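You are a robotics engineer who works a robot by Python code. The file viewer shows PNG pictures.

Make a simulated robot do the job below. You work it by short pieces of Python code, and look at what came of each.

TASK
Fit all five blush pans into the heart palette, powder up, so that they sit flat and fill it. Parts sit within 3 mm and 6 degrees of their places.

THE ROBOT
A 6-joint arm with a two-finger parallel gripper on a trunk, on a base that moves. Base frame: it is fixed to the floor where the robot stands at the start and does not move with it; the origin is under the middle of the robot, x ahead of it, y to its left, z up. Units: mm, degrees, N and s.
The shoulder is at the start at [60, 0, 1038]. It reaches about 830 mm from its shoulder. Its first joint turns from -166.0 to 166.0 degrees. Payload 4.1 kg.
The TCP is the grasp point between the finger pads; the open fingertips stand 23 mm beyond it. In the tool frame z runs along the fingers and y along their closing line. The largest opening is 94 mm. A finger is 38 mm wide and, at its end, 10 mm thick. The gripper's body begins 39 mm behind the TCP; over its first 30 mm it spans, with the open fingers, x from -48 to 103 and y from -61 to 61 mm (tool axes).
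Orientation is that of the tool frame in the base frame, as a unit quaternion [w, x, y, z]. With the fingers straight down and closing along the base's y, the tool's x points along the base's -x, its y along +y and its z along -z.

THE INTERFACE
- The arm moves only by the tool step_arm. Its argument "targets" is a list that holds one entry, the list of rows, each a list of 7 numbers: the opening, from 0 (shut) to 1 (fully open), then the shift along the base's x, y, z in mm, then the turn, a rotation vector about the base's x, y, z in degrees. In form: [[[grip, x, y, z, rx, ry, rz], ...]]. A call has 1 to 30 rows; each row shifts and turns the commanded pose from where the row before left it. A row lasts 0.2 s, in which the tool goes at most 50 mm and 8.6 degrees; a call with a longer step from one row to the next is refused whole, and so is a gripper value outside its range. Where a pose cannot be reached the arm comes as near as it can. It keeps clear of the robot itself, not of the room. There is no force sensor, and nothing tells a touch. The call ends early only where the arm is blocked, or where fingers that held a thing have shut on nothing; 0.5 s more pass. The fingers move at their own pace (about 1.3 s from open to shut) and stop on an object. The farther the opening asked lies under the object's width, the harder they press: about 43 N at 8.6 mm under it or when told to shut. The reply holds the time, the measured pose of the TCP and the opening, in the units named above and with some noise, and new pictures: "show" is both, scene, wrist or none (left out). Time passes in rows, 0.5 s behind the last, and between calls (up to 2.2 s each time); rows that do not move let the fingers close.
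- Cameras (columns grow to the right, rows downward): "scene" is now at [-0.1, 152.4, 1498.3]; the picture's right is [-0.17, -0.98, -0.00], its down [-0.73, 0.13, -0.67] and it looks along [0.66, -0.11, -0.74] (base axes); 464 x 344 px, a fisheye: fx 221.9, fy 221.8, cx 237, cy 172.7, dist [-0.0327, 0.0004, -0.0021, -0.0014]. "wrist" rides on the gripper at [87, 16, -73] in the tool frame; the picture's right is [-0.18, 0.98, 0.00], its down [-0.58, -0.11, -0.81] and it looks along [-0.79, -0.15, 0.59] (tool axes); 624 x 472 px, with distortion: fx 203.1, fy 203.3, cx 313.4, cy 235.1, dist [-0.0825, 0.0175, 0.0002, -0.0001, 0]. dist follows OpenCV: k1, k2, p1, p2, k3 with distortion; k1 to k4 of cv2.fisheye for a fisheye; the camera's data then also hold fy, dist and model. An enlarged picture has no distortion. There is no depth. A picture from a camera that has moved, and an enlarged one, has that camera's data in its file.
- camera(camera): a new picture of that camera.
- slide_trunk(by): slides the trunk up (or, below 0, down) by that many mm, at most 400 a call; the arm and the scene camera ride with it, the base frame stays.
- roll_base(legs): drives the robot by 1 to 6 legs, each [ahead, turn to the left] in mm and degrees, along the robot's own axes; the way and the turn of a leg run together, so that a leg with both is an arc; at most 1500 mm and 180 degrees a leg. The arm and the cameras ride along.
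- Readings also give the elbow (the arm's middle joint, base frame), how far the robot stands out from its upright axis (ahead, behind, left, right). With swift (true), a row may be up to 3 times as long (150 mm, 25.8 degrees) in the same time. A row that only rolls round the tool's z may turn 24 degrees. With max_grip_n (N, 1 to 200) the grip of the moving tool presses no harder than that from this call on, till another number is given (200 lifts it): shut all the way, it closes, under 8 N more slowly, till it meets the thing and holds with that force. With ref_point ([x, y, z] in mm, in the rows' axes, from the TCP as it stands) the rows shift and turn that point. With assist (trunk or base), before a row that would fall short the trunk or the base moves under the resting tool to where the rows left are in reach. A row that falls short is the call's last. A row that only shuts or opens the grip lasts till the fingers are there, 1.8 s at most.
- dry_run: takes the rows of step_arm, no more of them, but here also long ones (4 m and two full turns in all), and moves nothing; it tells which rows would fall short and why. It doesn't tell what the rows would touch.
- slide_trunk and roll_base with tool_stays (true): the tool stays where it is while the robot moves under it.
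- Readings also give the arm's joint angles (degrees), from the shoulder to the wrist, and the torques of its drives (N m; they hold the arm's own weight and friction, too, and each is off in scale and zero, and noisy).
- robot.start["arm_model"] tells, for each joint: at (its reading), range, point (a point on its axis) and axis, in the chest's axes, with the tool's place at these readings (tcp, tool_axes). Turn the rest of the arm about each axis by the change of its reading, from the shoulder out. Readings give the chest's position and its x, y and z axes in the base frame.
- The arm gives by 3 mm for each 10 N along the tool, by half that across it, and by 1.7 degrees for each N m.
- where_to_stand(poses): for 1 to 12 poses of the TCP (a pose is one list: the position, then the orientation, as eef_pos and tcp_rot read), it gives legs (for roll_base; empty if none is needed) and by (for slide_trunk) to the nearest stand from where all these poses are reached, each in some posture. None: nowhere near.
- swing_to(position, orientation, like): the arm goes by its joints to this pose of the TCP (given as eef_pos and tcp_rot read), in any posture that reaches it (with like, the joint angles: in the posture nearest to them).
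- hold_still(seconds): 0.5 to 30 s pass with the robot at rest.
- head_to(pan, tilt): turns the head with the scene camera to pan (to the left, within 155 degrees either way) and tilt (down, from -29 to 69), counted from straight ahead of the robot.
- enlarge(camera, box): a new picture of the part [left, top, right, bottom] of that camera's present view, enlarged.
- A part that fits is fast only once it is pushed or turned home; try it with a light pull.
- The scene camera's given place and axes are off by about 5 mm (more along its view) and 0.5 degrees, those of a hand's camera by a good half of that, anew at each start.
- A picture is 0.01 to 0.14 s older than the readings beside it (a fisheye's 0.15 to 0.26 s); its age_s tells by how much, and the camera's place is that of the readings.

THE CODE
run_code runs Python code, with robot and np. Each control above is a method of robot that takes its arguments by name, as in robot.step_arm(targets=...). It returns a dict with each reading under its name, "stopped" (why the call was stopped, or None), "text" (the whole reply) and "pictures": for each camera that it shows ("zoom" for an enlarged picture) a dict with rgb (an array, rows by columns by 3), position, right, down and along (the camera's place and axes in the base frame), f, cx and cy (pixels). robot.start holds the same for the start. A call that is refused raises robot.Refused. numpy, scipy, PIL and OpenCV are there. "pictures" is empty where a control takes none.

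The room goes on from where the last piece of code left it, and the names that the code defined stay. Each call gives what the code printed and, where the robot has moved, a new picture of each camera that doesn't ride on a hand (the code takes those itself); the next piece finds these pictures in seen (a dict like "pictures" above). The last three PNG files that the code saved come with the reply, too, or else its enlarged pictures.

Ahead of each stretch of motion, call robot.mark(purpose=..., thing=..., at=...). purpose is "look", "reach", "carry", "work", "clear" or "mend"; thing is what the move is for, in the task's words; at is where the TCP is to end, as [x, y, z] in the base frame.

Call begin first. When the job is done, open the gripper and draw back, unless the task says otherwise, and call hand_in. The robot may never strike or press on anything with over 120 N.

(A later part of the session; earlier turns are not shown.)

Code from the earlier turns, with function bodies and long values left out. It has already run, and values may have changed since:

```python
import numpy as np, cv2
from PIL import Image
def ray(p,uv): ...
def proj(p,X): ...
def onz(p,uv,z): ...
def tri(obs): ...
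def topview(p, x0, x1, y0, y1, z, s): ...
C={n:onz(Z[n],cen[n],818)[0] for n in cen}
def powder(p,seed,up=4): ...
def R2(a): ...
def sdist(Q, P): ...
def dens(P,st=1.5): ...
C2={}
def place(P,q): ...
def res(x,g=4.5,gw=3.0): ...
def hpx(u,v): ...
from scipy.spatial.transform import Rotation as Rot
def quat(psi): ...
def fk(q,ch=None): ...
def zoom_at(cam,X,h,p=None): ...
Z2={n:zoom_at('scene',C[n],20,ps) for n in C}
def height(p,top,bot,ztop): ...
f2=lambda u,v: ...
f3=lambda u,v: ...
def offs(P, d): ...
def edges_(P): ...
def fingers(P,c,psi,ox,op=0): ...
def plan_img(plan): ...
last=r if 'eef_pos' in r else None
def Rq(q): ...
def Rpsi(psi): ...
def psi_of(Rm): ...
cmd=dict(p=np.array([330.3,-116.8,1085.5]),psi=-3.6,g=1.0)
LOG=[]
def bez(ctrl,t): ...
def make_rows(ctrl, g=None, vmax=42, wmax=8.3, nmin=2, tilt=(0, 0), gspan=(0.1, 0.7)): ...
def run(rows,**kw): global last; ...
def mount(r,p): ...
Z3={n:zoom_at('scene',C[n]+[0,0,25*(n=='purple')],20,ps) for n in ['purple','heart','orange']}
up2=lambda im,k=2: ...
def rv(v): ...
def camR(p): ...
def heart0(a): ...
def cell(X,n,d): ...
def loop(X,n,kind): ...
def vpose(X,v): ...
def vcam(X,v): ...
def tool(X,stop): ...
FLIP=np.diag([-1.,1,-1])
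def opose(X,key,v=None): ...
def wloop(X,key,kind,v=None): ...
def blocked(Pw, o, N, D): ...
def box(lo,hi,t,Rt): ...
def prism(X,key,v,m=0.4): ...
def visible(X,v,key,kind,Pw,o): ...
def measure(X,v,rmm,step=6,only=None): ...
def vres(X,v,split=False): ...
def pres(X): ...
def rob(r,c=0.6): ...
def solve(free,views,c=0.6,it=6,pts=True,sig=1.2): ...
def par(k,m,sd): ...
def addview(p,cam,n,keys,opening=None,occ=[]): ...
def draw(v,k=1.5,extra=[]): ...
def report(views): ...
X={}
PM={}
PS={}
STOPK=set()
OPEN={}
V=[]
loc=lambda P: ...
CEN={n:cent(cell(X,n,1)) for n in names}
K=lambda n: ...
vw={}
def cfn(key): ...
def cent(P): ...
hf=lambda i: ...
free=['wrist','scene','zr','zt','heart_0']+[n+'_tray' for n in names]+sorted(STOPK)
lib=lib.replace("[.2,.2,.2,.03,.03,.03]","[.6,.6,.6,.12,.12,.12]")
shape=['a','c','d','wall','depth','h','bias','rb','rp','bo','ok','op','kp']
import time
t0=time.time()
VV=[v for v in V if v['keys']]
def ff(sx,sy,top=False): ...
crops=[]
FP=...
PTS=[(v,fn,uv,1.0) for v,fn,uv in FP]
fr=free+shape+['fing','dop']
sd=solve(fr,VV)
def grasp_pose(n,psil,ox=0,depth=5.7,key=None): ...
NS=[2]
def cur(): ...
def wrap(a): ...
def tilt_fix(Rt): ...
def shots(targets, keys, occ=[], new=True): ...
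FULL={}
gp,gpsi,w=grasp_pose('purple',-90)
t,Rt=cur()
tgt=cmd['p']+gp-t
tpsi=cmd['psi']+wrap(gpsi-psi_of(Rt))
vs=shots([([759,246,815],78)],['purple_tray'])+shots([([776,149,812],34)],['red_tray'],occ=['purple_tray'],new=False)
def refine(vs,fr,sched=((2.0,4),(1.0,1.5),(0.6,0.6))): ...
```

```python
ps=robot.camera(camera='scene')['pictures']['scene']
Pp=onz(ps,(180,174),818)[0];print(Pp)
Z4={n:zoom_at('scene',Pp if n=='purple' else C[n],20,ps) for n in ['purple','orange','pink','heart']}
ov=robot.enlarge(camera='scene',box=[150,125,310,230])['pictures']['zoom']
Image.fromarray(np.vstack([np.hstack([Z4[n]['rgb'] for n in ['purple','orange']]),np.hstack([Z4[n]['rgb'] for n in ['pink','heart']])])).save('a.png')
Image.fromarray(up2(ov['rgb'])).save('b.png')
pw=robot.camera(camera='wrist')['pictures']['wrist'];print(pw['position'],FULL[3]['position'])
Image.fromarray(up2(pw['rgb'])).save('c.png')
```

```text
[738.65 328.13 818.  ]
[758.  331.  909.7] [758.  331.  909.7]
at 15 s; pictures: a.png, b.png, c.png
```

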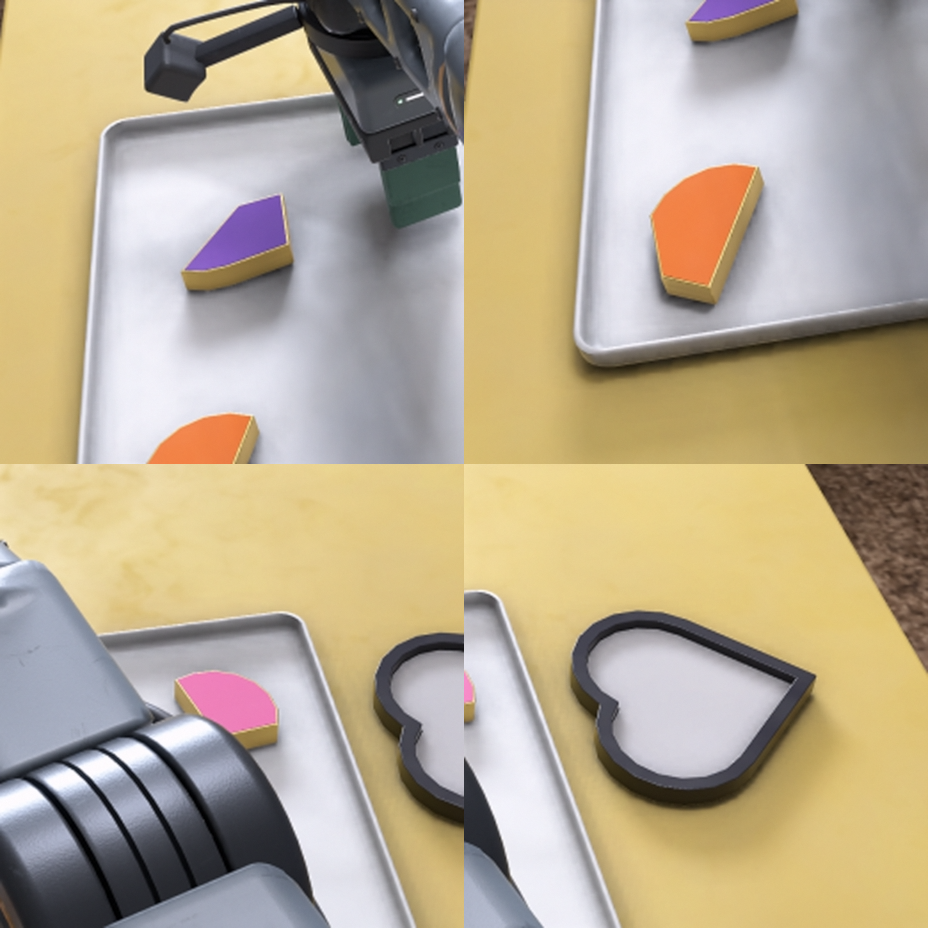

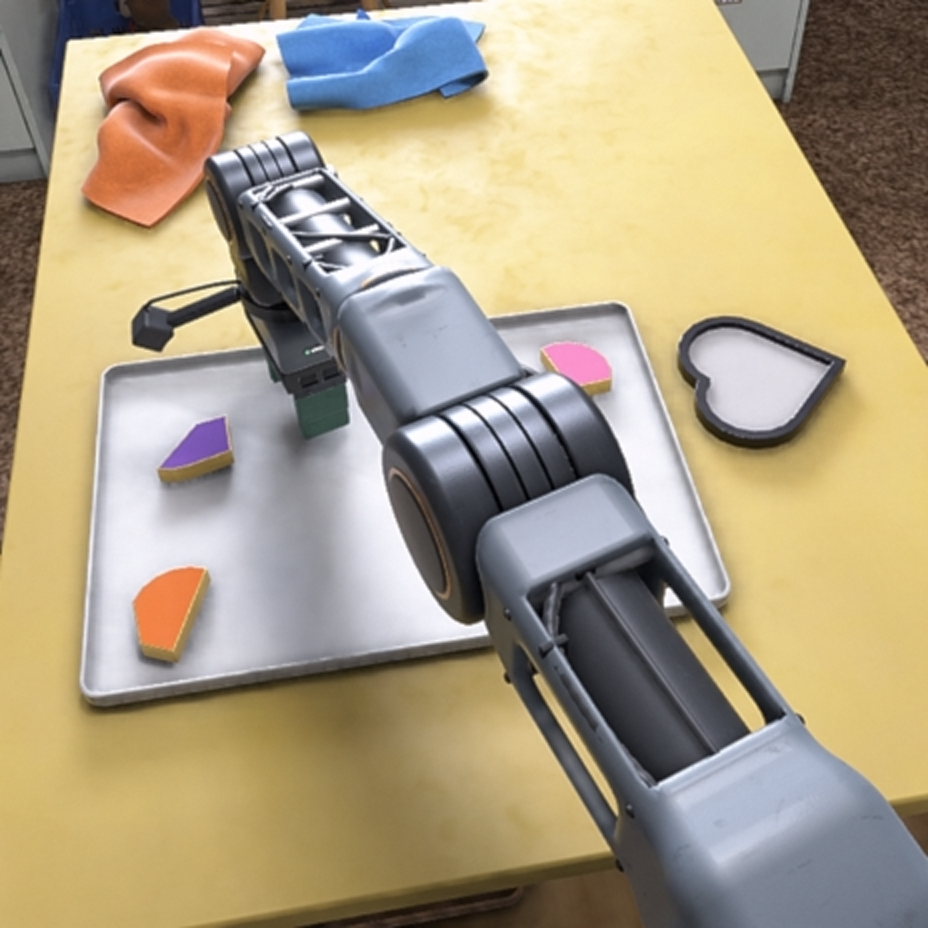

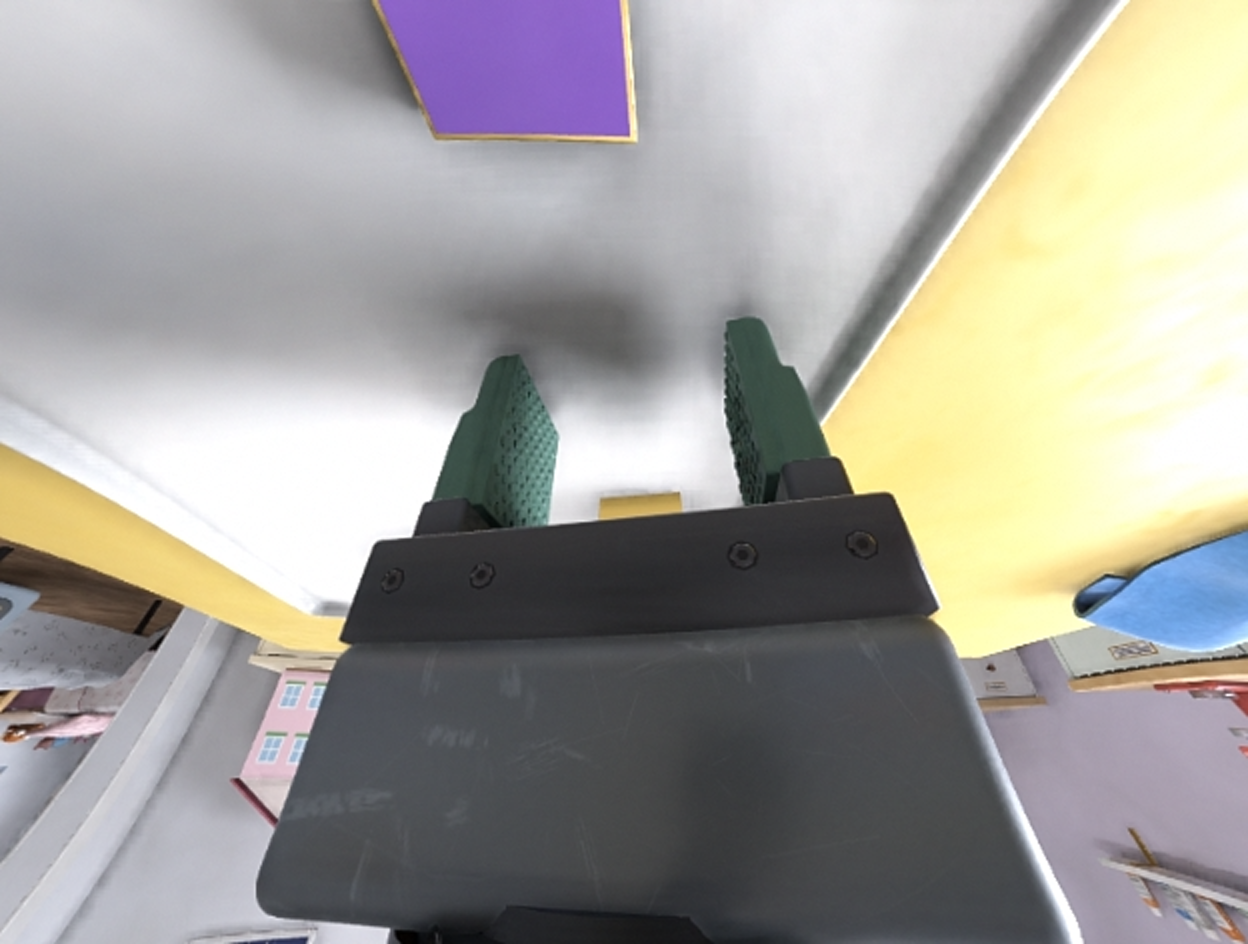

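```python
V.remove(vs[0]) if False else None
vs[0]['keys']=[];vs[1]['occ']=[]
par('purple_tray2',[737,331,13.3],20)
v3=[vs[1],addview(robot.enlarge(camera='wrist',box=[175,0,335,100])['pictures']['zoom'],'wrist',3,['purple_tray2'])]
s3=[addview(Z4['purple'],'scene',3,['purple_tray2']),addview(Z4['orange'],'scene',3,['orange_tray']),addview(Z4['heart'],'scene',3,['heart_0'])]
pc=vcam(X,s3[0]);X['purple_tray2'][:2]=cent(onz(pc,powder(pc,(245,235)),X['zt'][0])[:,:2]);print(X['purple_tray2'])
refine(s3,['s3','purple_tray2']);print(X['purple_tray2'],X['s3'])
refine(v3,['w3'],((3,8),(2,4),(1,1.5),(.6,.6)));print(X['w3'])
for k in STOPK:
    if k not in('s1','w1'): PS[k]=np.array([.6,.6,.6,.1,.1,.1])
def allfree(): return [k for k in X if k not in('rim',)]
def BA(show=None):
    VV=[v for v in V if v['keys'] and v.get('obs')]
    sd=solve(allfree(),VV,it=5)
    for k in (show or allfree()): print(k,X[k],sd[k])
    return sd
sd=BA();report(v3+s3)
Image.fromarray(np.hstack([draw(v,1.3) for v in v3])).save('a.png')
gp,gpsi,w=grasp_pose('purple',-90,key='purple_tray2');print(gp,gpsi,w)
for k in['w2','w3']:
    t,Rt=tool(X,k);print(k,t,psi_of(Rt),np.degrees(Rt[:2,2]))
t,Rt=cur();tgt=cmd['p']+gp-t;tpsi=cmd['psi']+wrap(gpsi-psi_of(Rt))
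rows=make_rows([[*(cmd['p']+[0,0,30]),tpsi],[*(tgt+[0,0,30]),tpsi],[*(tgt+[0,0,30]),tpsi],[*tgt,tpsi]],vmax=22)
print(tgt,robot.dry_run(targets=[rows])['text'])
```

```text
[733.53 330.05  13.3 ]
[732.71 329.74  13.38] [ 0.11 -0.02 -0.1   0.01 -0.    0.01]
[-1.57  0.65 -0.95  0.05  0.08 -0.01]
a [72.25] [0.28]
c [0.55] [0.17]
d [1.44] [0.11]
wall [7.72] [0.06]
depth [6.76] [0.08]
h [14.54] [0.06]
zr [815.52] [1.04]
zt [818.94] [0.81]
dz [0.] [0.5]
bias [-0.39  0.47] [0.11 0.18]
wrist [-1.09  2.51 -0.65  0.01  0.07  0.1 ] [0.21 0.39 0.96 0.09 0.09 0.07]
scene [-2.16 -0.99 -5.12 -0.24 -0.07  0.35] [1.86 1.63 1.84 0.11 0.12 0.09]
rb [4.2  1.42] [0.37 0.17]
rp [77.41 -5.47] [0.23 0.12]
bo [89.99 -6.63] [0.37 0.26]
ok [119.06  14.43] [0.48 0.29]
op [175.05  -2.38] [0.31 0.1 ]
kp [-142.03  -14.68] [0.22 0.2 ]
heart_0 [ 703.94 -125.9    41.34] [1.03 0.54 0.11]
orange_tray [591.74 363.15 -22.9 ] [0.63 0.82 0.37]
purple_tray [759.83 240.33  13.25] [0.5  0.71 0.21]
red_tray [776.45 148.52 190.36] [0.5  0.66 0.19]
pink_tray [ 748.     26.16 -116.42] [0.6  0.67 0.6 ]
brown_tray [669.06  98.77 212.42] [0.55 0.64 0.41]
w0 [ 0.    0.27 -0.06 -0.02  0.    0.05] [0.56 0.56 0.52 0.08 0.08 0.06]
w1 [-0.6   0.16  0.36  0.07  0.07  0.04] [0.86 0.79 0.46 0.08 0.08 0.08]
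w2 [ 0.77 -0.53  0.14 -0.03 -0.01  0.06] [0.46 0.46 0.42 0.08 0.09 0.08]
s0 [ 0.03  0.03 -0.07 -0.01  0.    0.03] [0.49 0.56 0.5  0.06 0.06 0.06]
s1 [ 5.7  -0.94 -0.05  0.04  0.14 -0.21] [0.86 1.28 0.54 0.08 0.07 0.07]
s2 [-0.27  0.06  0.22  0.01 -0.01  0.  ] [0.5  0.55 0.5  0.06 0.06 0.06]
fing [ 18.39  22.78   1.06 -22.  ] [0.16 0.35 0.29 3.  ]
dop [-0.2   0.23] [0.23 0.21]
w3 [-0.66  0.16 -0.49  0.01  0.02 -0.  ] [0.47 0.45 0.43 0.1  0.1  0.1 ]
purple_tray2 [733.83 329.03  13.34] [0.51 0.77 0.25]
s3 [ 0.02 -0.01 -0.06  0.01 -0.01  0.01] [0.5  0.55 0.5  0.06 0.06 0.06]
w3 []
w3 [('purple_t', 'pow', 47, 0.03, 0.05)]
s3 [('purple_t', 'pow', 45, 0.24, 0.24)]
s3 [('orange_t', 'pow', 57, -0.11, 0.15)]
s3 [('heart_0', 'in', 81, -0.11, 0.31), ('heart_0', 'out', 46, 0.09, 0.12), ('heart_0', 'floor', 35, 0.15, 0.17)]
[736.95 329.77 836.02] -76.66037406785267 39.238979187615584
w2 [763.92 237.54 878.15] -75.92227544360173 [0.39 0.08]
w3 [762.71 242.48 836.52] -76.48854847482487 [0.47 0.08]
[734.2  330.06 837.46] every row is in reach
at 15 s; pictures: scene, a.png
```

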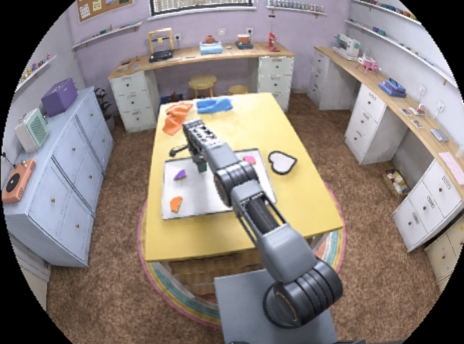

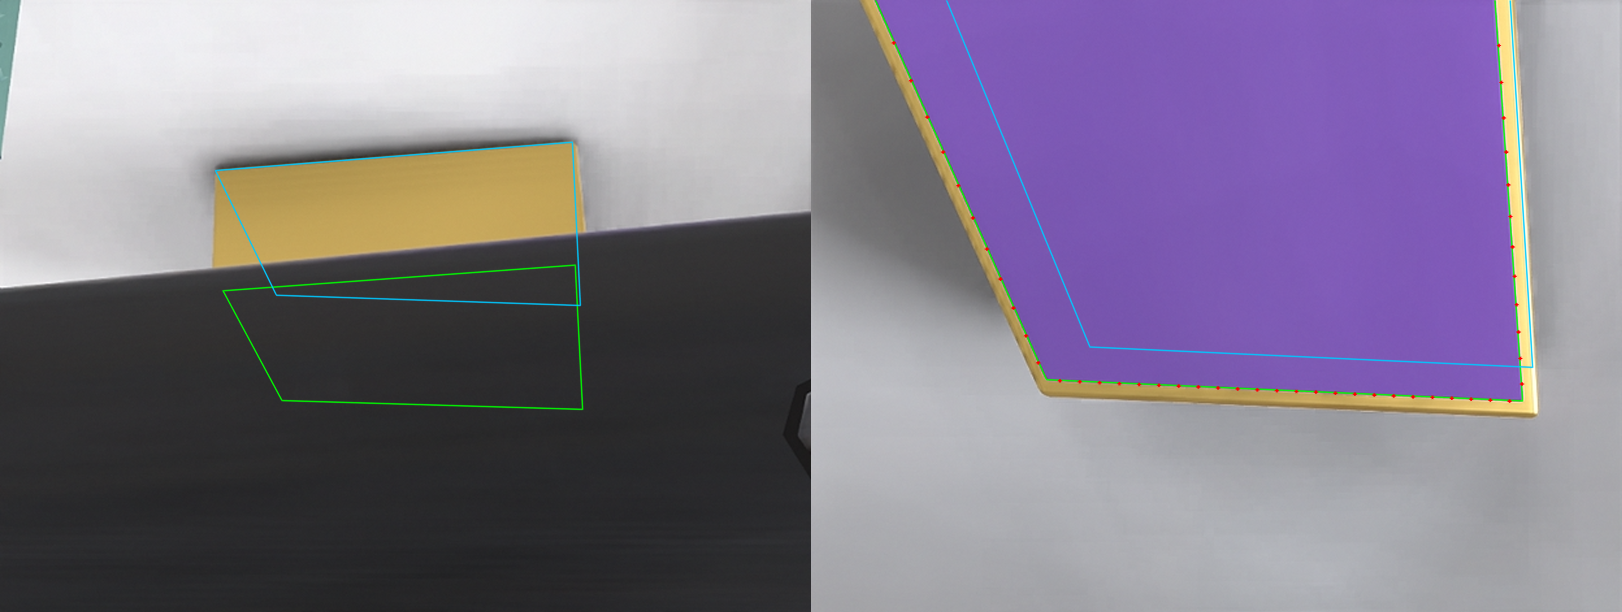

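```python
pc=vcam(X,v3[1]);print('rim',sdist(onz(pc,np.array([(1300-811,407),(1532-811,300),(950-811,196)])/1.3,X['zt'][0]-0.9)[:,:2],wloop(X,'purple_tray2','pow')[:,:2]))
robot.mark(purpose='mend',thing='purple blush pan',at=[float(v) for v in gp])
r=run(rows)
vs=shots([([733,335,815],78)],['purple_tray2'])+shots([([776,149,812],30)],['red_tray'],occ=['purple_tray2'],new=False)
refine(vs,['w4'],((3,8),(2,4),(1,1.5),(.6,.6)));report(vs);print(X['w4'])
t,Rt=cur();print(t,psi_of(Rt),np.degrees(Rt[:2,2]),gp,gpsi)
Image.fromarray(np.hstack([draw(v,1.3) for v in vs])).save('a.png')
```

```text
rim [1.21 1.23 1.26]
n 8 cmd [734.2  330.06 837.46] -76.91 meas [735.7, 331.7, 838.4] -77.02 tilt [0.63 0.23] open 57.6 stopped None 
  q [-26.1, 83.8, 0.0, 17.7, 0.3, 78.5, 99.4] tq [0.01, -20.87, -0.44, -5.5, -0.09, -0.15, 0.07] chest [72.1, 84.6, 1041.3] t 18.0
stop 4 tool [736.41 330.28 838.18] -76.87 [0.8  0.32] off [2.21 0.22 0.72] 0.04
stop 4 tool [736.41 330.28 838.18] -76.87 [0.8  0.32] off [2.21 0.22 0.72] 0.04
w4 [('purple_t', 'pow', 99, -0.29, 0.33), ('purple_t', 'bot', 33, 0.26, 0.26)]
w4 []
[ 0.27  1.13 -0.62  0.06  0.04 -0.  ]
[736.62 331.48 837.47] -76.87118490540878 [0.76 0.37] [736.95 329.77 836.02] -76.66037406785267
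at 18 s; pictures: scene, a.png
```

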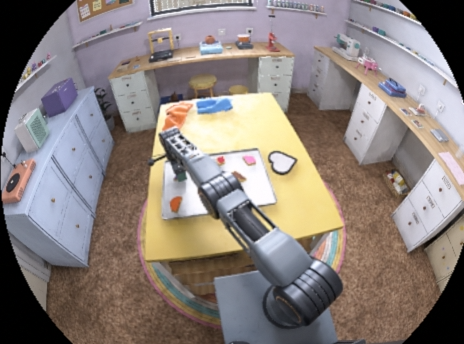

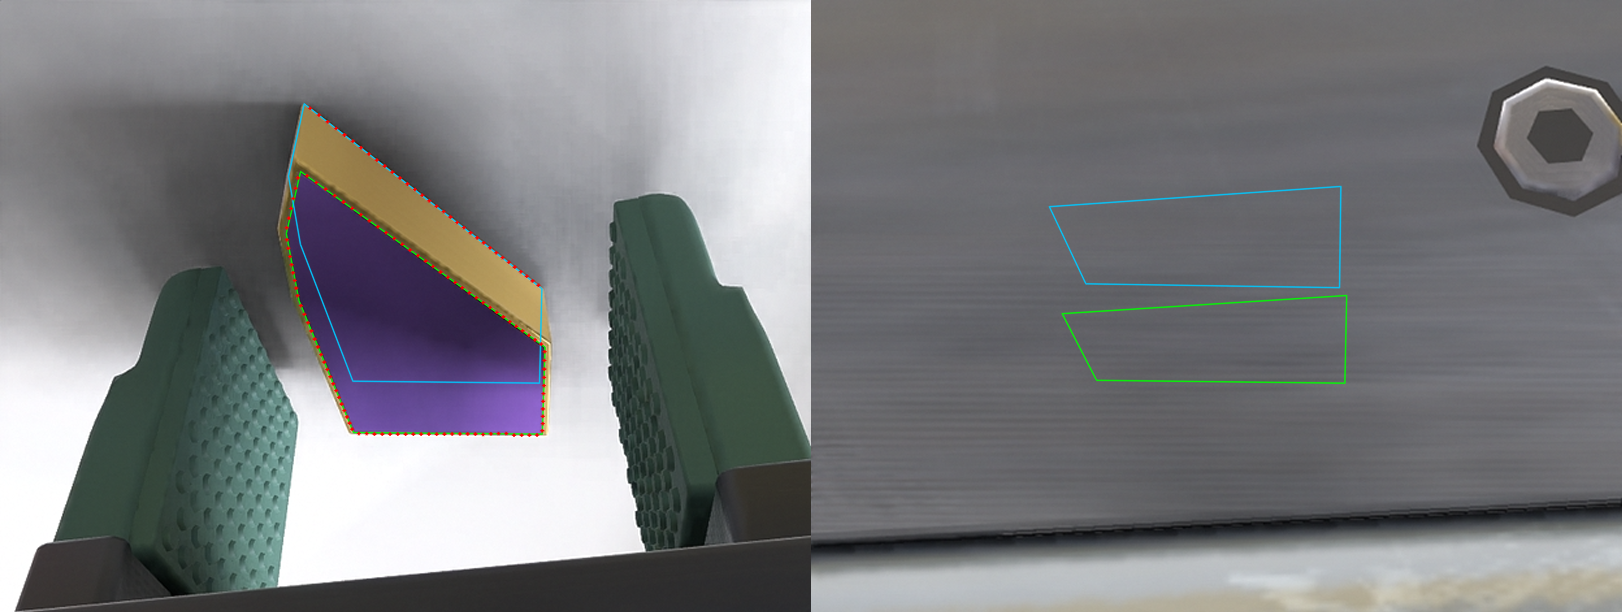

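```python
X['rim'][0]=1.2;PM['rim'][0]=1.2
sd=BA(['a','c','d','h','zt','zr','wrist','w4','purple_tray2'])
t,Rt=cur();print(t,grasp_pose('purple',-90,key='purple_tray2'))
robot.mark(purpose='reach',thing='purple blush pan',at=[float(v) for v in gp])
r=run([[0.62,0,0,-1.8,0,0,0],[0,0,0,0,0,0,0]],max_grip_n=18)
def hand_init(n,key):
    t,Rt=cur();Rt=Rt@FLIP;to,Ro=opose(X,key);Rr=Rt.T@Ro;yaw=np.degrees(np.arctan2(Rr[1,0],Rr[0,0]))
    e=Rot.from_matrix(Rr@rv([0,0,-yaw])).as_rotvec(degrees=True)
    par(n+'_hand',[*(Rt.T@(to-t)),e[0],e[1],yaw],[3,3,3,2,2,3]);print('init',X[n+'_hand'])
vs=shots([([733,335,815],78)],['purple_hand']);hand_init('purple','purple_tray2')
sd=refine(vs,['purple_hand'],((3,8),(2,4),(1,1.5),(.6,.6)));report(vs);print(X['purple_hand'],sd)
Image.fromarray(np.hstack([draw(vs[0],1.3),up2(vs[0]['p']['rgb'],1.3)])).save('a.png')
```

```text
a [72.18] [0.28]
c [0.57] [0.17]
d [1.48] [0.11]
h [14.4] [0.06]
zt [819.1] [0.79]
zr [815.34] [1.03]
wrist [-1.11  2.6  -0.45  0.06  0.08  0.11] [0.21 0.39 0.95 0.08 0.08 0.07]
w4 [ 0.15  0.73 -0.28  0.06  0.02  0.  ] [0.41 0.41 0.38 0.1  0.11 0.11]
purple_tray2 [733.73 328.57  13.4 ] [0.41 0.7  0.19]
[736.54 331.09 837.8 ] (array([736.86, 329.32, 836.19]), np.float64(-76.59517005779277), np.float64(39.51797875078299))
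n 2 cmd [734.2  330.06 835.66] -76.91 meas [736.9, 330.6, 835.4] -76.93 tilt [0.63 0.23] open 38.5 stopped None 
  q [-26.1, 84.5, 0.0, 16.7, 0.3, 78.7, 99.3] tq [0.01, -19.99, -0.54, -7.02, -0.07, -0.01, 0.06] chest [72.2, 84.6, 1041.3] t 20.9
stop 5 tool [737.06 330.24 835.  ] -76.84 [0.73 0.36] off [ 2.86  0.18 -0.66] 0.07
init [  0.92  -3.85 -15.84  -0.8   -0.19  90.24]
w5 [('purple_h', 'pow', 73, -0.04, 0.13), ('purple_h', 'bot', 32, 0.07, 0.17)]
[  0.95  -3.15 -13.07  -0.33  -0.03  89.74] {'purple_hand': array([0.27, 0.07, 0.36, 0.41, 0.37, 0.27])}
at 21 s; pictures: scene, a.png
```

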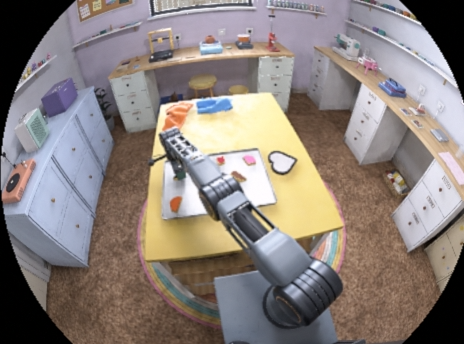

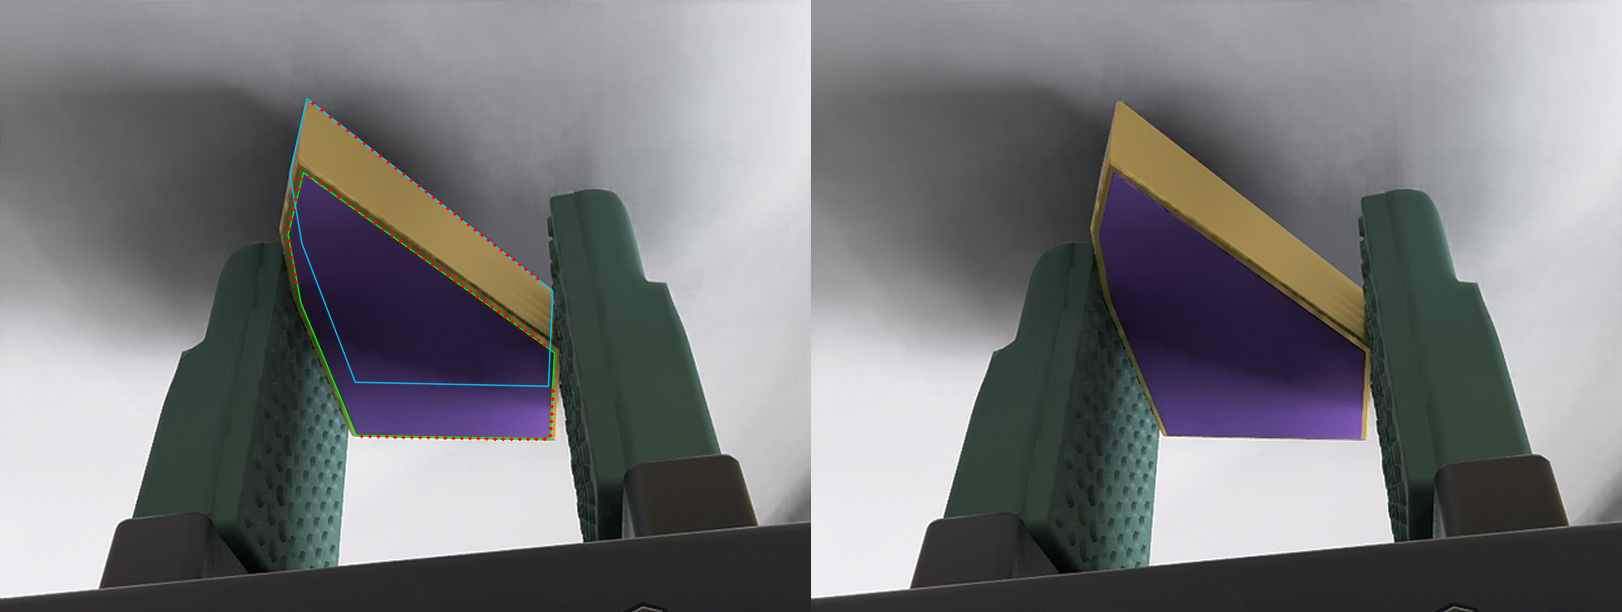

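```python
lib=lib.replace("dirc=DIRC[key.split('_')[0]];g=g@(np.array(dirc)/np.linalg.norm(dirc))","c0=np.array(PCOL[key.split('_')[0]],float);c0/=np.linalg.norm(c0);gd=np.array([200.,165,85]);dirc=gd-0.85*(gd@c0)*c0;g=g@(dirc/np.linalg.norm(dirc))")
lib=lib.replace("(gg[1:-1]>max(5,0.45*gg.max()))","(gg[1:-1]>(max(2.5,0.22*gg.max()) if kind=='pow' else max(5,0.45*gg.max())))")
lib=lib.replace("([-21,w-1.5,-40],[21,w+13,25]),([-21,-w-13,-40],[21,-w+1.5,25])","([-21,w-0.1,-40],[21,w+13,25]),([-21,-w-13,-40],[21,-w+0.0,25])")
PCOL=dict(purple=(110,70,165),red=(215,60,80),orange=(250,130,65),pink=(225,105,165),brown=(105,65,55))
exec(lib)
vs+=shots([([733,338,816],42)],['purple_hand'],new=False)
hand_init('purple','purple_tray2')
sd=refine(vs,['purple_hand'],((3,8),(2,4),(1,1.5),(.6,.6)));report(vs);print(X['purple_hand'],sd)
Image.fromarray(draw(vs[1],2.4)).save('a.png')
for v in V:
    if v['keys']: measure(X,v,1.0)
sd=BA()
report(V)
```

```text
stop 5 tool [737.06 330.24 835.  ] -76.84 [0.73 0.36] off [ 2.86  0.18 -0.66] 0.07
init [  0.92  -3.85 -15.84  -0.8   -0.19  90.24]
w5 [('purple_h', 'pow', 98, -0.13, 0.21), ('purple_h', 'bot', 34, 0.05, 0.1)]
w5 [('purple_h', 'pow', 105, 0.04, 0.11), ('purple_h', 'bot', 27, -0.03, 0.08)]
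[  1.11  -3.16 -13.31  -0.12  -0.25  89.96] {'purple_hand': array([0.07, 0.03, 0.09, 0.13, 0.12, 0.07])}
a [72.13] [0.29]
c [0.61] [0.19]
d [1.44] [0.11]
wall [7.7] [0.07]
depth [6.73] [0.1]
h [14.32] [0.06]
zr [815.36] [1.07]
zt [819.12] [0.78]
dz [0.] [0.5]
bias [-0.39  0.5 ] [0.1  0.15]
wrist [-1.13  2.44 -0.42  0.01  0.09  0.12] [0.21 0.38 0.92 0.09 0.09 0.07]
scene [-2.22 -0.68 -3.81 -0.21 -0.06  0.35] [1.88 1.66 1.8  0.11 0.12 0.09]
rb [4.21 1.47] [0.38 0.18]
rp [77.35 -5.69] [0.18 0.14]
bo [89.93 -6.67] [0.36 0.26]
ok [119.08  14.5 ] [0.49 0.3 ]
op [174.96  -2.32] [0.23 0.1 ]
kp [-142.07  -14.49] [0.13 0.19]
heart_0 [ 704.32 -125.97   41.36] [1.08 0.55 0.12]
orange_tray [591.94 362.61 -22.81] [0.59 0.76 0.36]
purple_tray [759.71 240.18  13.29] [0.45 0.66 0.16]
red_tray [776.42 148.26 190.33] [0.46 0.64 0.22]
pink_tray [ 747.99   25.83 -116.31] [0.59 0.66 0.6 ]
brown_tray [669.08  98.53 212.52] [0.53 0.62 0.41]
w0 [ 0.07  0.2  -0.04 -0.03 -0.    0.04] [0.56 0.56 0.53 0.08 0.08 0.07]
w1 [-0.54  0.24  0.2   0.05  0.05  0.02] [0.88 0.84 0.49 0.08 0.08 0.08]
w2 [ 0.61 -0.68  0.48 -0.04 -0.05  0.06] [0.42 0.41 0.38 0.08 0.09 0.08]
s0 [-0.03  0.05 -0.02 -0.01 -0.    0.03] [0.5  0.56 0.51 0.06 0.06 0.06]
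s1 [ 5.69 -0.95 -0.03  0.04  0.14 -0.21] [0.86 1.27 0.54 0.08 0.07 0.07]
s2 [-0.27  0.05  0.19  0.   -0.01  0.  ] [0.5  0.55 0.5  0.06 0.06 0.06]
fing [ 18.36  22.81   1.   -22.  ] [0.16 0.34 0.28 3.  ]
dop [-0.22  0.25] [0.23 0.21]
w3 [-0.72 -0.31 -0.39 -0.01  0.03  0.  ] [0.39 0.39 0.38 0.1  0.1  0.09]
purple_tray2 [733.75 328.64  13.4 ] [0.41 0.7  0.17]
s3 [ 0.07 -0.01 -0.1   0.01 -0.01  0.01] [0.5  0.55 0.5  0.06 0.06 0.06]
w4 [ 0.15  0.67 -0.28  0.07  0.02  0.02] [0.41 0.41 0.38 0.1  0.11 0.1 ]
w5 [ 0.  0.  0. -0.  0.  0.] [0.6  0.6  0.6  0.12 0.12 0.12]
purple_hand [  1.01  -3.14 -13.34  -0.15  -0.13  89.9 ] [0.59 0.15 0.72 0.18 0.18 0.15]
w0 [('heart_0', 'in', 19, 0.25, 0.25), ('heart_0', 'out', 27, -0.15, 0.23)]
w1 [('heart_0', 'in', 97, 0.27, 0.37), ('heart_0', 'out', 111, -0.16, 0.39), ('heart_0', 'floor', 25, -0.31, 0.31)]
w0 [('orange_t', 'pow', 101, 0.09, 0.14), ('orange_t', 'bot', 54, -0.08, 0.08)]
w1 [('orange_t', 'pow', 117, 0.13, 0.18), ('orange_t', 'bot', 46, -0.02, 0.16)]
w2 [('purple_t', 'pow', 105, -0.04, 0.09), ('purple_t', 'bot', 34, -0.04, 0.05)]
w2 [('red_tray', 'pow', 60, -0.05, 0.09), ('red_tray', 'bot', 26, 0.1, 0.1)]
w0 []
w2 []
w0 []
w2 []
s0 [('orange_t', 'pow', 49, 0.03, 0.19)]
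s1 [('orange_t', 'pow', 57, -0.11, 0.21)]
s0 [('purple_t', 'pow', 38, -0.05, 0.13)]
s1 [('purple_t', 'pow', 41, 0.06, 0.13)]
s0 [('red_tray', 'pow', 29, -0.14, 0.14)]
s1 [('red_tray', 'pow', 33, -0.09, 0.13)]
s0 [('pink_tra', 'pow', 35, -0.28, 0.28)]
s1 [('pink_tra', 'pow', 40, -0.06, 0.18)]
s0 [('brown_tr', 'pow', 41, 0.15, 0.18)]
s1 [('brown_tr', 'pow', 45, 0.21, 0.21)]
s0 [('heart_0', 'in', 78, -0.13, 0.31), ('heart_0', 'out', 44, 0.11, 0.14), ('heart_0', 'floor', 34, 0.08, 0.11)]
s1 [('heart_0', 'in', 82, -0.06, 0.26), ('heart_0', 'out', 46, 0.1, 0.11), ('heart_0', 'floor', 35, 0.09, 0.15)]
s2 [('purple_t', 'pow', 25, -0.01, 0.19)]
s2 [('heart_0', 'in', 82, -0.17, 0.26), ('heart_0', 'out', 46, 0.08, 0.12), ('heart_0', 'floor', 35, 0.11, 0.16)]
s2 [('orange_t', 'pow', 57, -0.1, 0.17)]
w3 []
w3 []
w3 [('purple_t', 'pow', 46, 0.02, 0.06)]
s3 [('purple_t', 'pow', 45, 0.23, 0.25)]
s3 [('orange_t', 'pow', 57, -0.07, 0.12)]
s3 [('heart_0', 'in', 81, -0.08, 0.26), ('heart_0', 'out', 46, 0.12, 0.13), ('heart_0', 'floor', 35, 0.12, 0.17)]
w4 [('purple_t', 'pow', 98, -0.08, 0.14), ('purple_t', 'bot', 34, 0.08, 0.09)]
w4 []
w5 [('purple_h', 'pow', 98, -0.08, 0.2), ('purple_h', 'bot', 34, 0.06, 0.09)]
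w5 [('purple_h', 'pow', 105, 0.04, 0.1), ('purple_h', 'bot', 27, -0.03, 0.07)]
at 21 s; pictures: a.png
```

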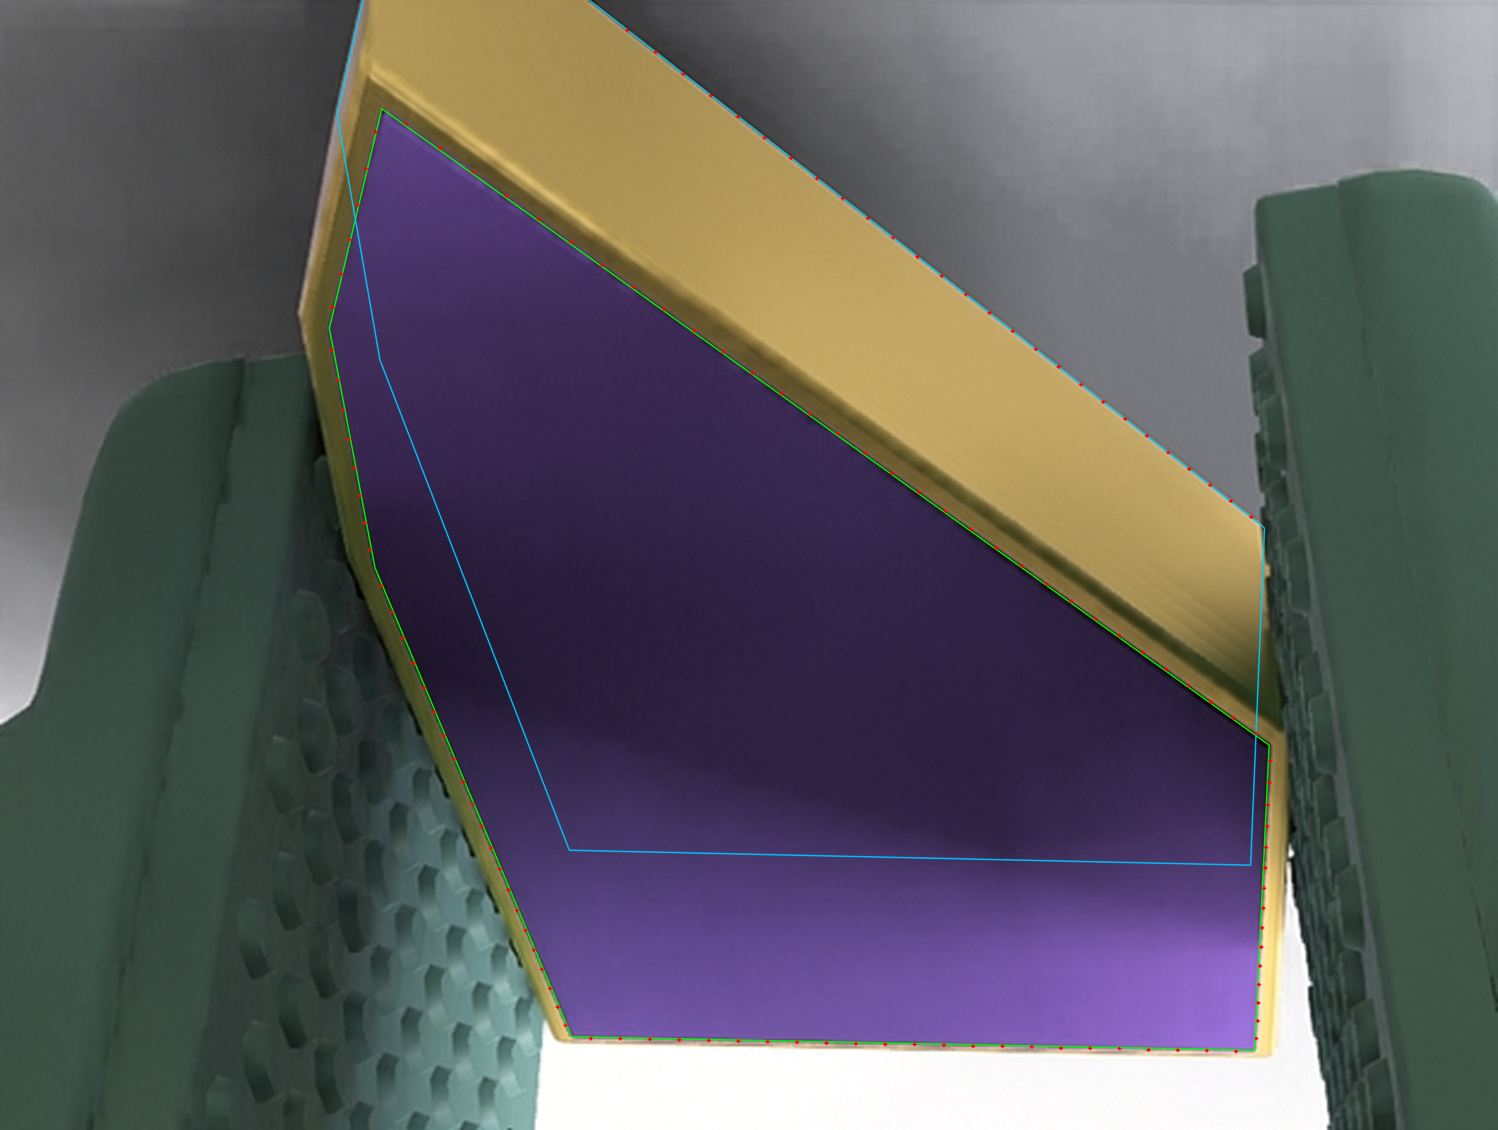

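```python
ps=robot.camera(camera='scene')['pictures']['scene']
z5=zoom_at('scene',Pp,20,ps)
Image.fromarray(np.hstack([up2(Z4['purple']['rgb'],1.7),up2(z5['rgb'],1.7)])).save('a.png')
pw=robot.camera(camera='wrist')['pictures']['wrist'];print(pw['position'],FULL[5]['position'],FULL[4]['position'])
Image.fromarray(np.hstack([up2(FULL[4]['rgb'],1.4),up2(FULL[5]['rgb'],1.4)])).save('b.png')
v=vs[0];ex=[np.array([ff(1,sy)(X,v),ff(-1,sy)(X,v),ff(-1,sy,1)(X,v),ff(1,sy,1)(X,v)]) for sy in(1,-1)]
v4=[u for u in V if u['stop']=='w4'][0];ex4=[np.array([ff(1,sy)(X,v4),ff(-1,sy)(X,v4),ff(-1,sy,1)(X,v4),ff(1,sy,1)(X,v4)]) for sy in(1,-1)]
Image.fromarray(np.hstack([draw(v4,1.4,ex4),draw(v,1.4,ex)])).save('c.png')
for c_,l in LOG:
    A=np.array(l['chest axes']);p_,Rm=fk(l['joint angles']);print(c_['p'],np.array(l['chest position'])+A.T@p_,l['eef_pos'])
```

```text
[731.9 418.6 908.1] [731.9 418.6 908.1] [731.2 418.7 911.2]
[761. 239. 880.] [774.38 236.32 867.7 ] [762.8, 237.6, 877.3]
[759.96 242.76 837.96] [772.7  241.34 826.06] [762.4, 242.0, 836.5]
[734.2  330.06 837.46] [746.91 330.15 828.02] [735.7, 331.7, 838.4]
[734.2  330.06 835.66] [747.38 330.31 825.88] [736.9, 330.6, 835.4]
at 21 s; pictures: a.png, b.png, c.png
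```

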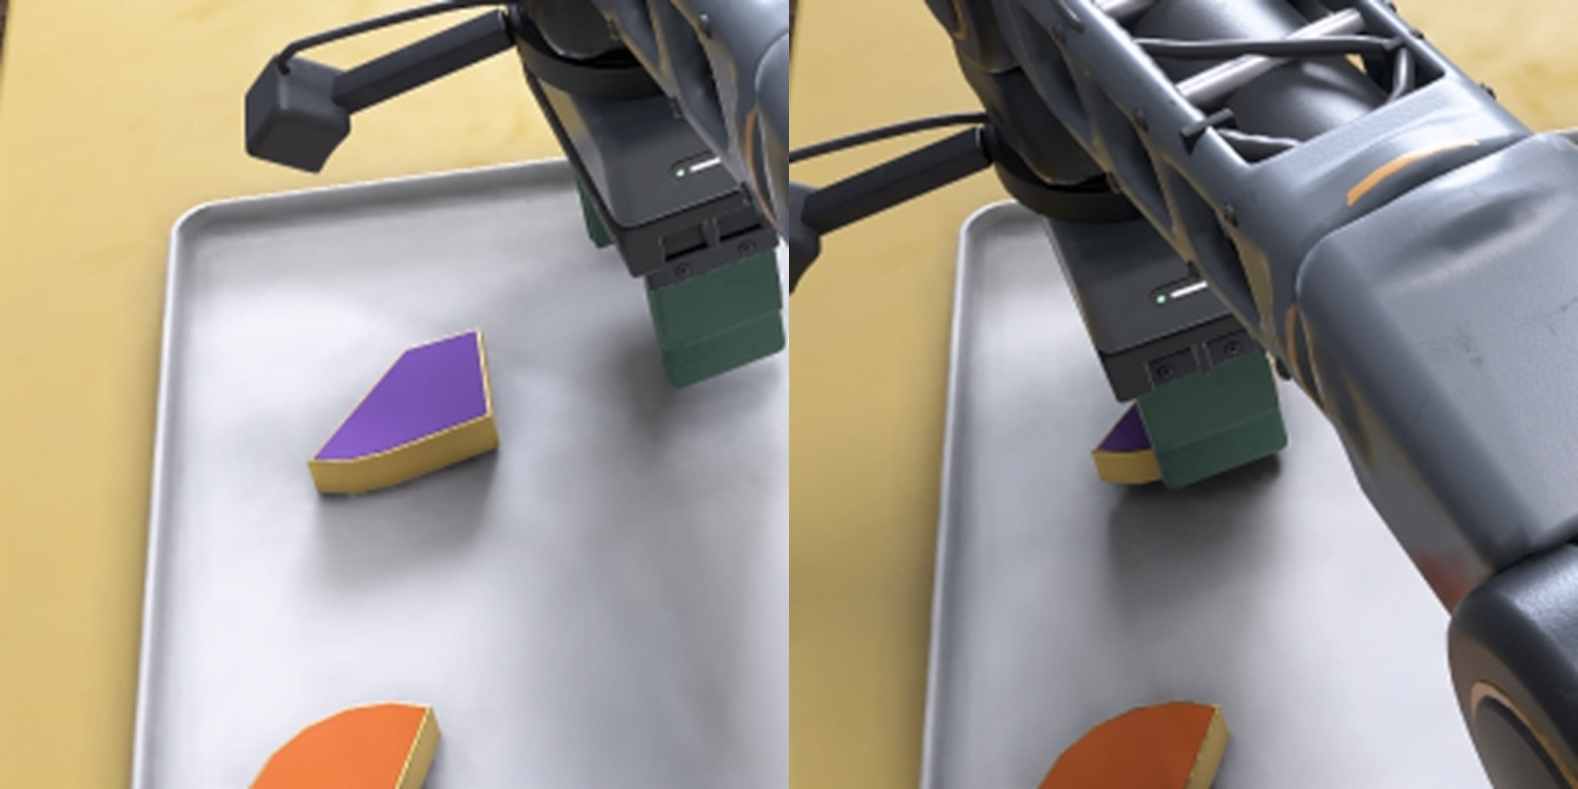

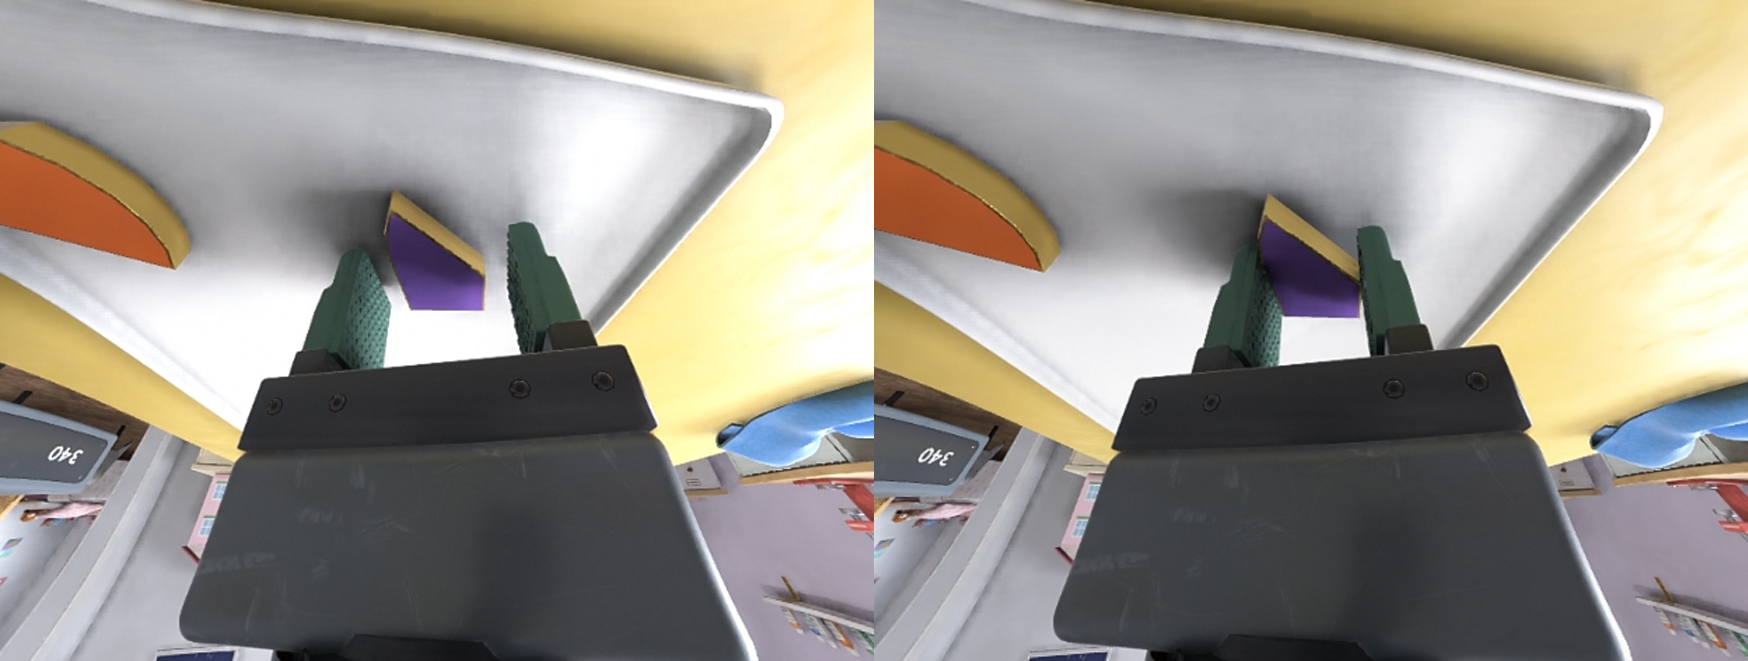

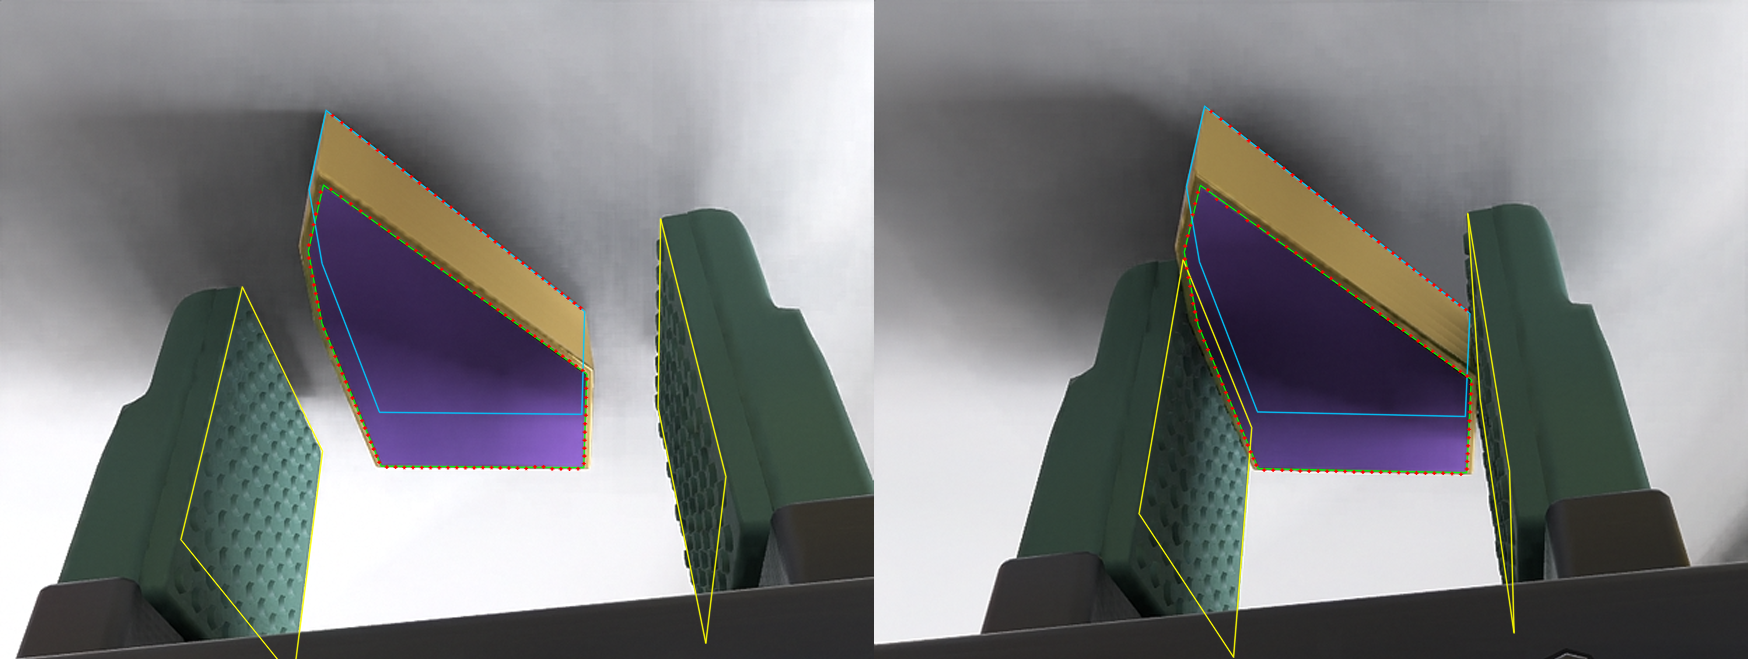

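```python
vo=addview(robot.enlarge(camera='wrist',box=[30,95,145,200])['pictures']['zoom'],'wrist',5,['orange_tray'])
vo4=addview(FULL[4],'wrist',4,['orange_tray']);vo5=addview(FULL[5],'wrist',5,['orange_tray'])
sv=X['w4'].copy()
print(refine([vo4],['w4'],((3,4),(2,2),(1,.6))),X['w4']);X['w4'][:]=sv
print(refine([vo5],['w5'],((3,4),(2,2),(1,.6))),X['w5'])
print(refine([vo,vo5],['w5'],((3,4),(2,2),(1,.6))),X['w5']);report([vo4,vo5,vo])
vo4['keys']=[];vo5['keys']=[];vo4['obs']=[];vo5['obs']=[]
sd=BA(['a','c','d','h','zt','zr','wrist','w4','w5','purple_hand','heart_0','orange_tray'])
def nominal(n,hk='heart_0',sh=(0,0),da=0):
    q=X[hk];return np.r_[q[:2]+R2(q[2])@(CEN[n]+sh),q[2]+da]
def tool_for(n,pose,ztop):
    # tool pose that puts the held pan level at pose
    q=X[n+'_hand'];Rh=rv([q[3],q[4],0])@rv([0,0,q[5]]);Rt=rv([0,0,pose[2]])@Rh.T
    return np.r_[pose[:2],ztop]-Rt@q[:3],Rt@FLIP
zseat=lambda:X['zr'][0]-X['depth'][0]+X['h'][0]
tp,Rp=tool_for('purple',nominal('purple'),zseat());print(tp,psi_of(Rp),np.degrees(Rp[:2,2]))
```

```text
{'w4': array([0.43, 0.42, 0.43, 0.11, 0.11, 0.11])} [-0.01  0.3   0.11  0.02 -0.01 -0.03]
{'w5': array([0.44, 0.42, 0.42, 0.11, 0.11, 0.11])} [-0.09 -0.07  0.54 -0.02  0.04  0.  ]
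{'w5': array([0.26, 0.29, 0.27, 0.09, 0.08, 0.09])} [ 0.19  0.47  0.5  -0.03  0.04 -0.02]
w4 [('orange_t', 'pow', 46, 0.26, 1.15), ('orange_t', 'bot', 23, 0.15, 0.28)]
w5 [('orange_t', 'pow', 45, -0.52, 0.82), ('orange_t', 'bot', 24, -0.28, 0.29)]
w5 [('orange_t', 'pow', 62, -0.01, 0.06), ('orange_t', 'bot', 35, 0.07, 0.24)]
a [72.13] [0.28]
c [0.61] [0.18]
d [1.44] [0.1]
h [14.33] [0.05]
zt [818.97] [0.75]
zr [815.2] [1.05]
wrist [-1.09  2.43 -0.43  0.    0.07  0.11] [0.2  0.38 0.92 0.08 0.08 0.06]
w4 [ 0.13  0.6  -0.37  0.07  0.02  0.01] [0.39 0.38 0.36 0.1  0.11 0.1 ]
w5 [ 0.05  0.27  0.34 -0.02  0.01 -0.01] [0.43 0.43 0.4  0.1  0.1  0.1 ]
purple_hand [  1.03  -3.15 -13.36  -0.17  -0.13  89.89] [0.58 0.14 0.72 0.18 0.18 0.14]
heart_0 [ 704.38 -126.07   41.36] [1.06 0.53 0.11]
orange_tray [591.92 362.41 -22.95] [0.51 0.7  0.29]
[ 677.77 -120.31  836.17] -48.52909867557823 [0.04 0.21]
at 21 s; pictures: 112_zoom.png
```

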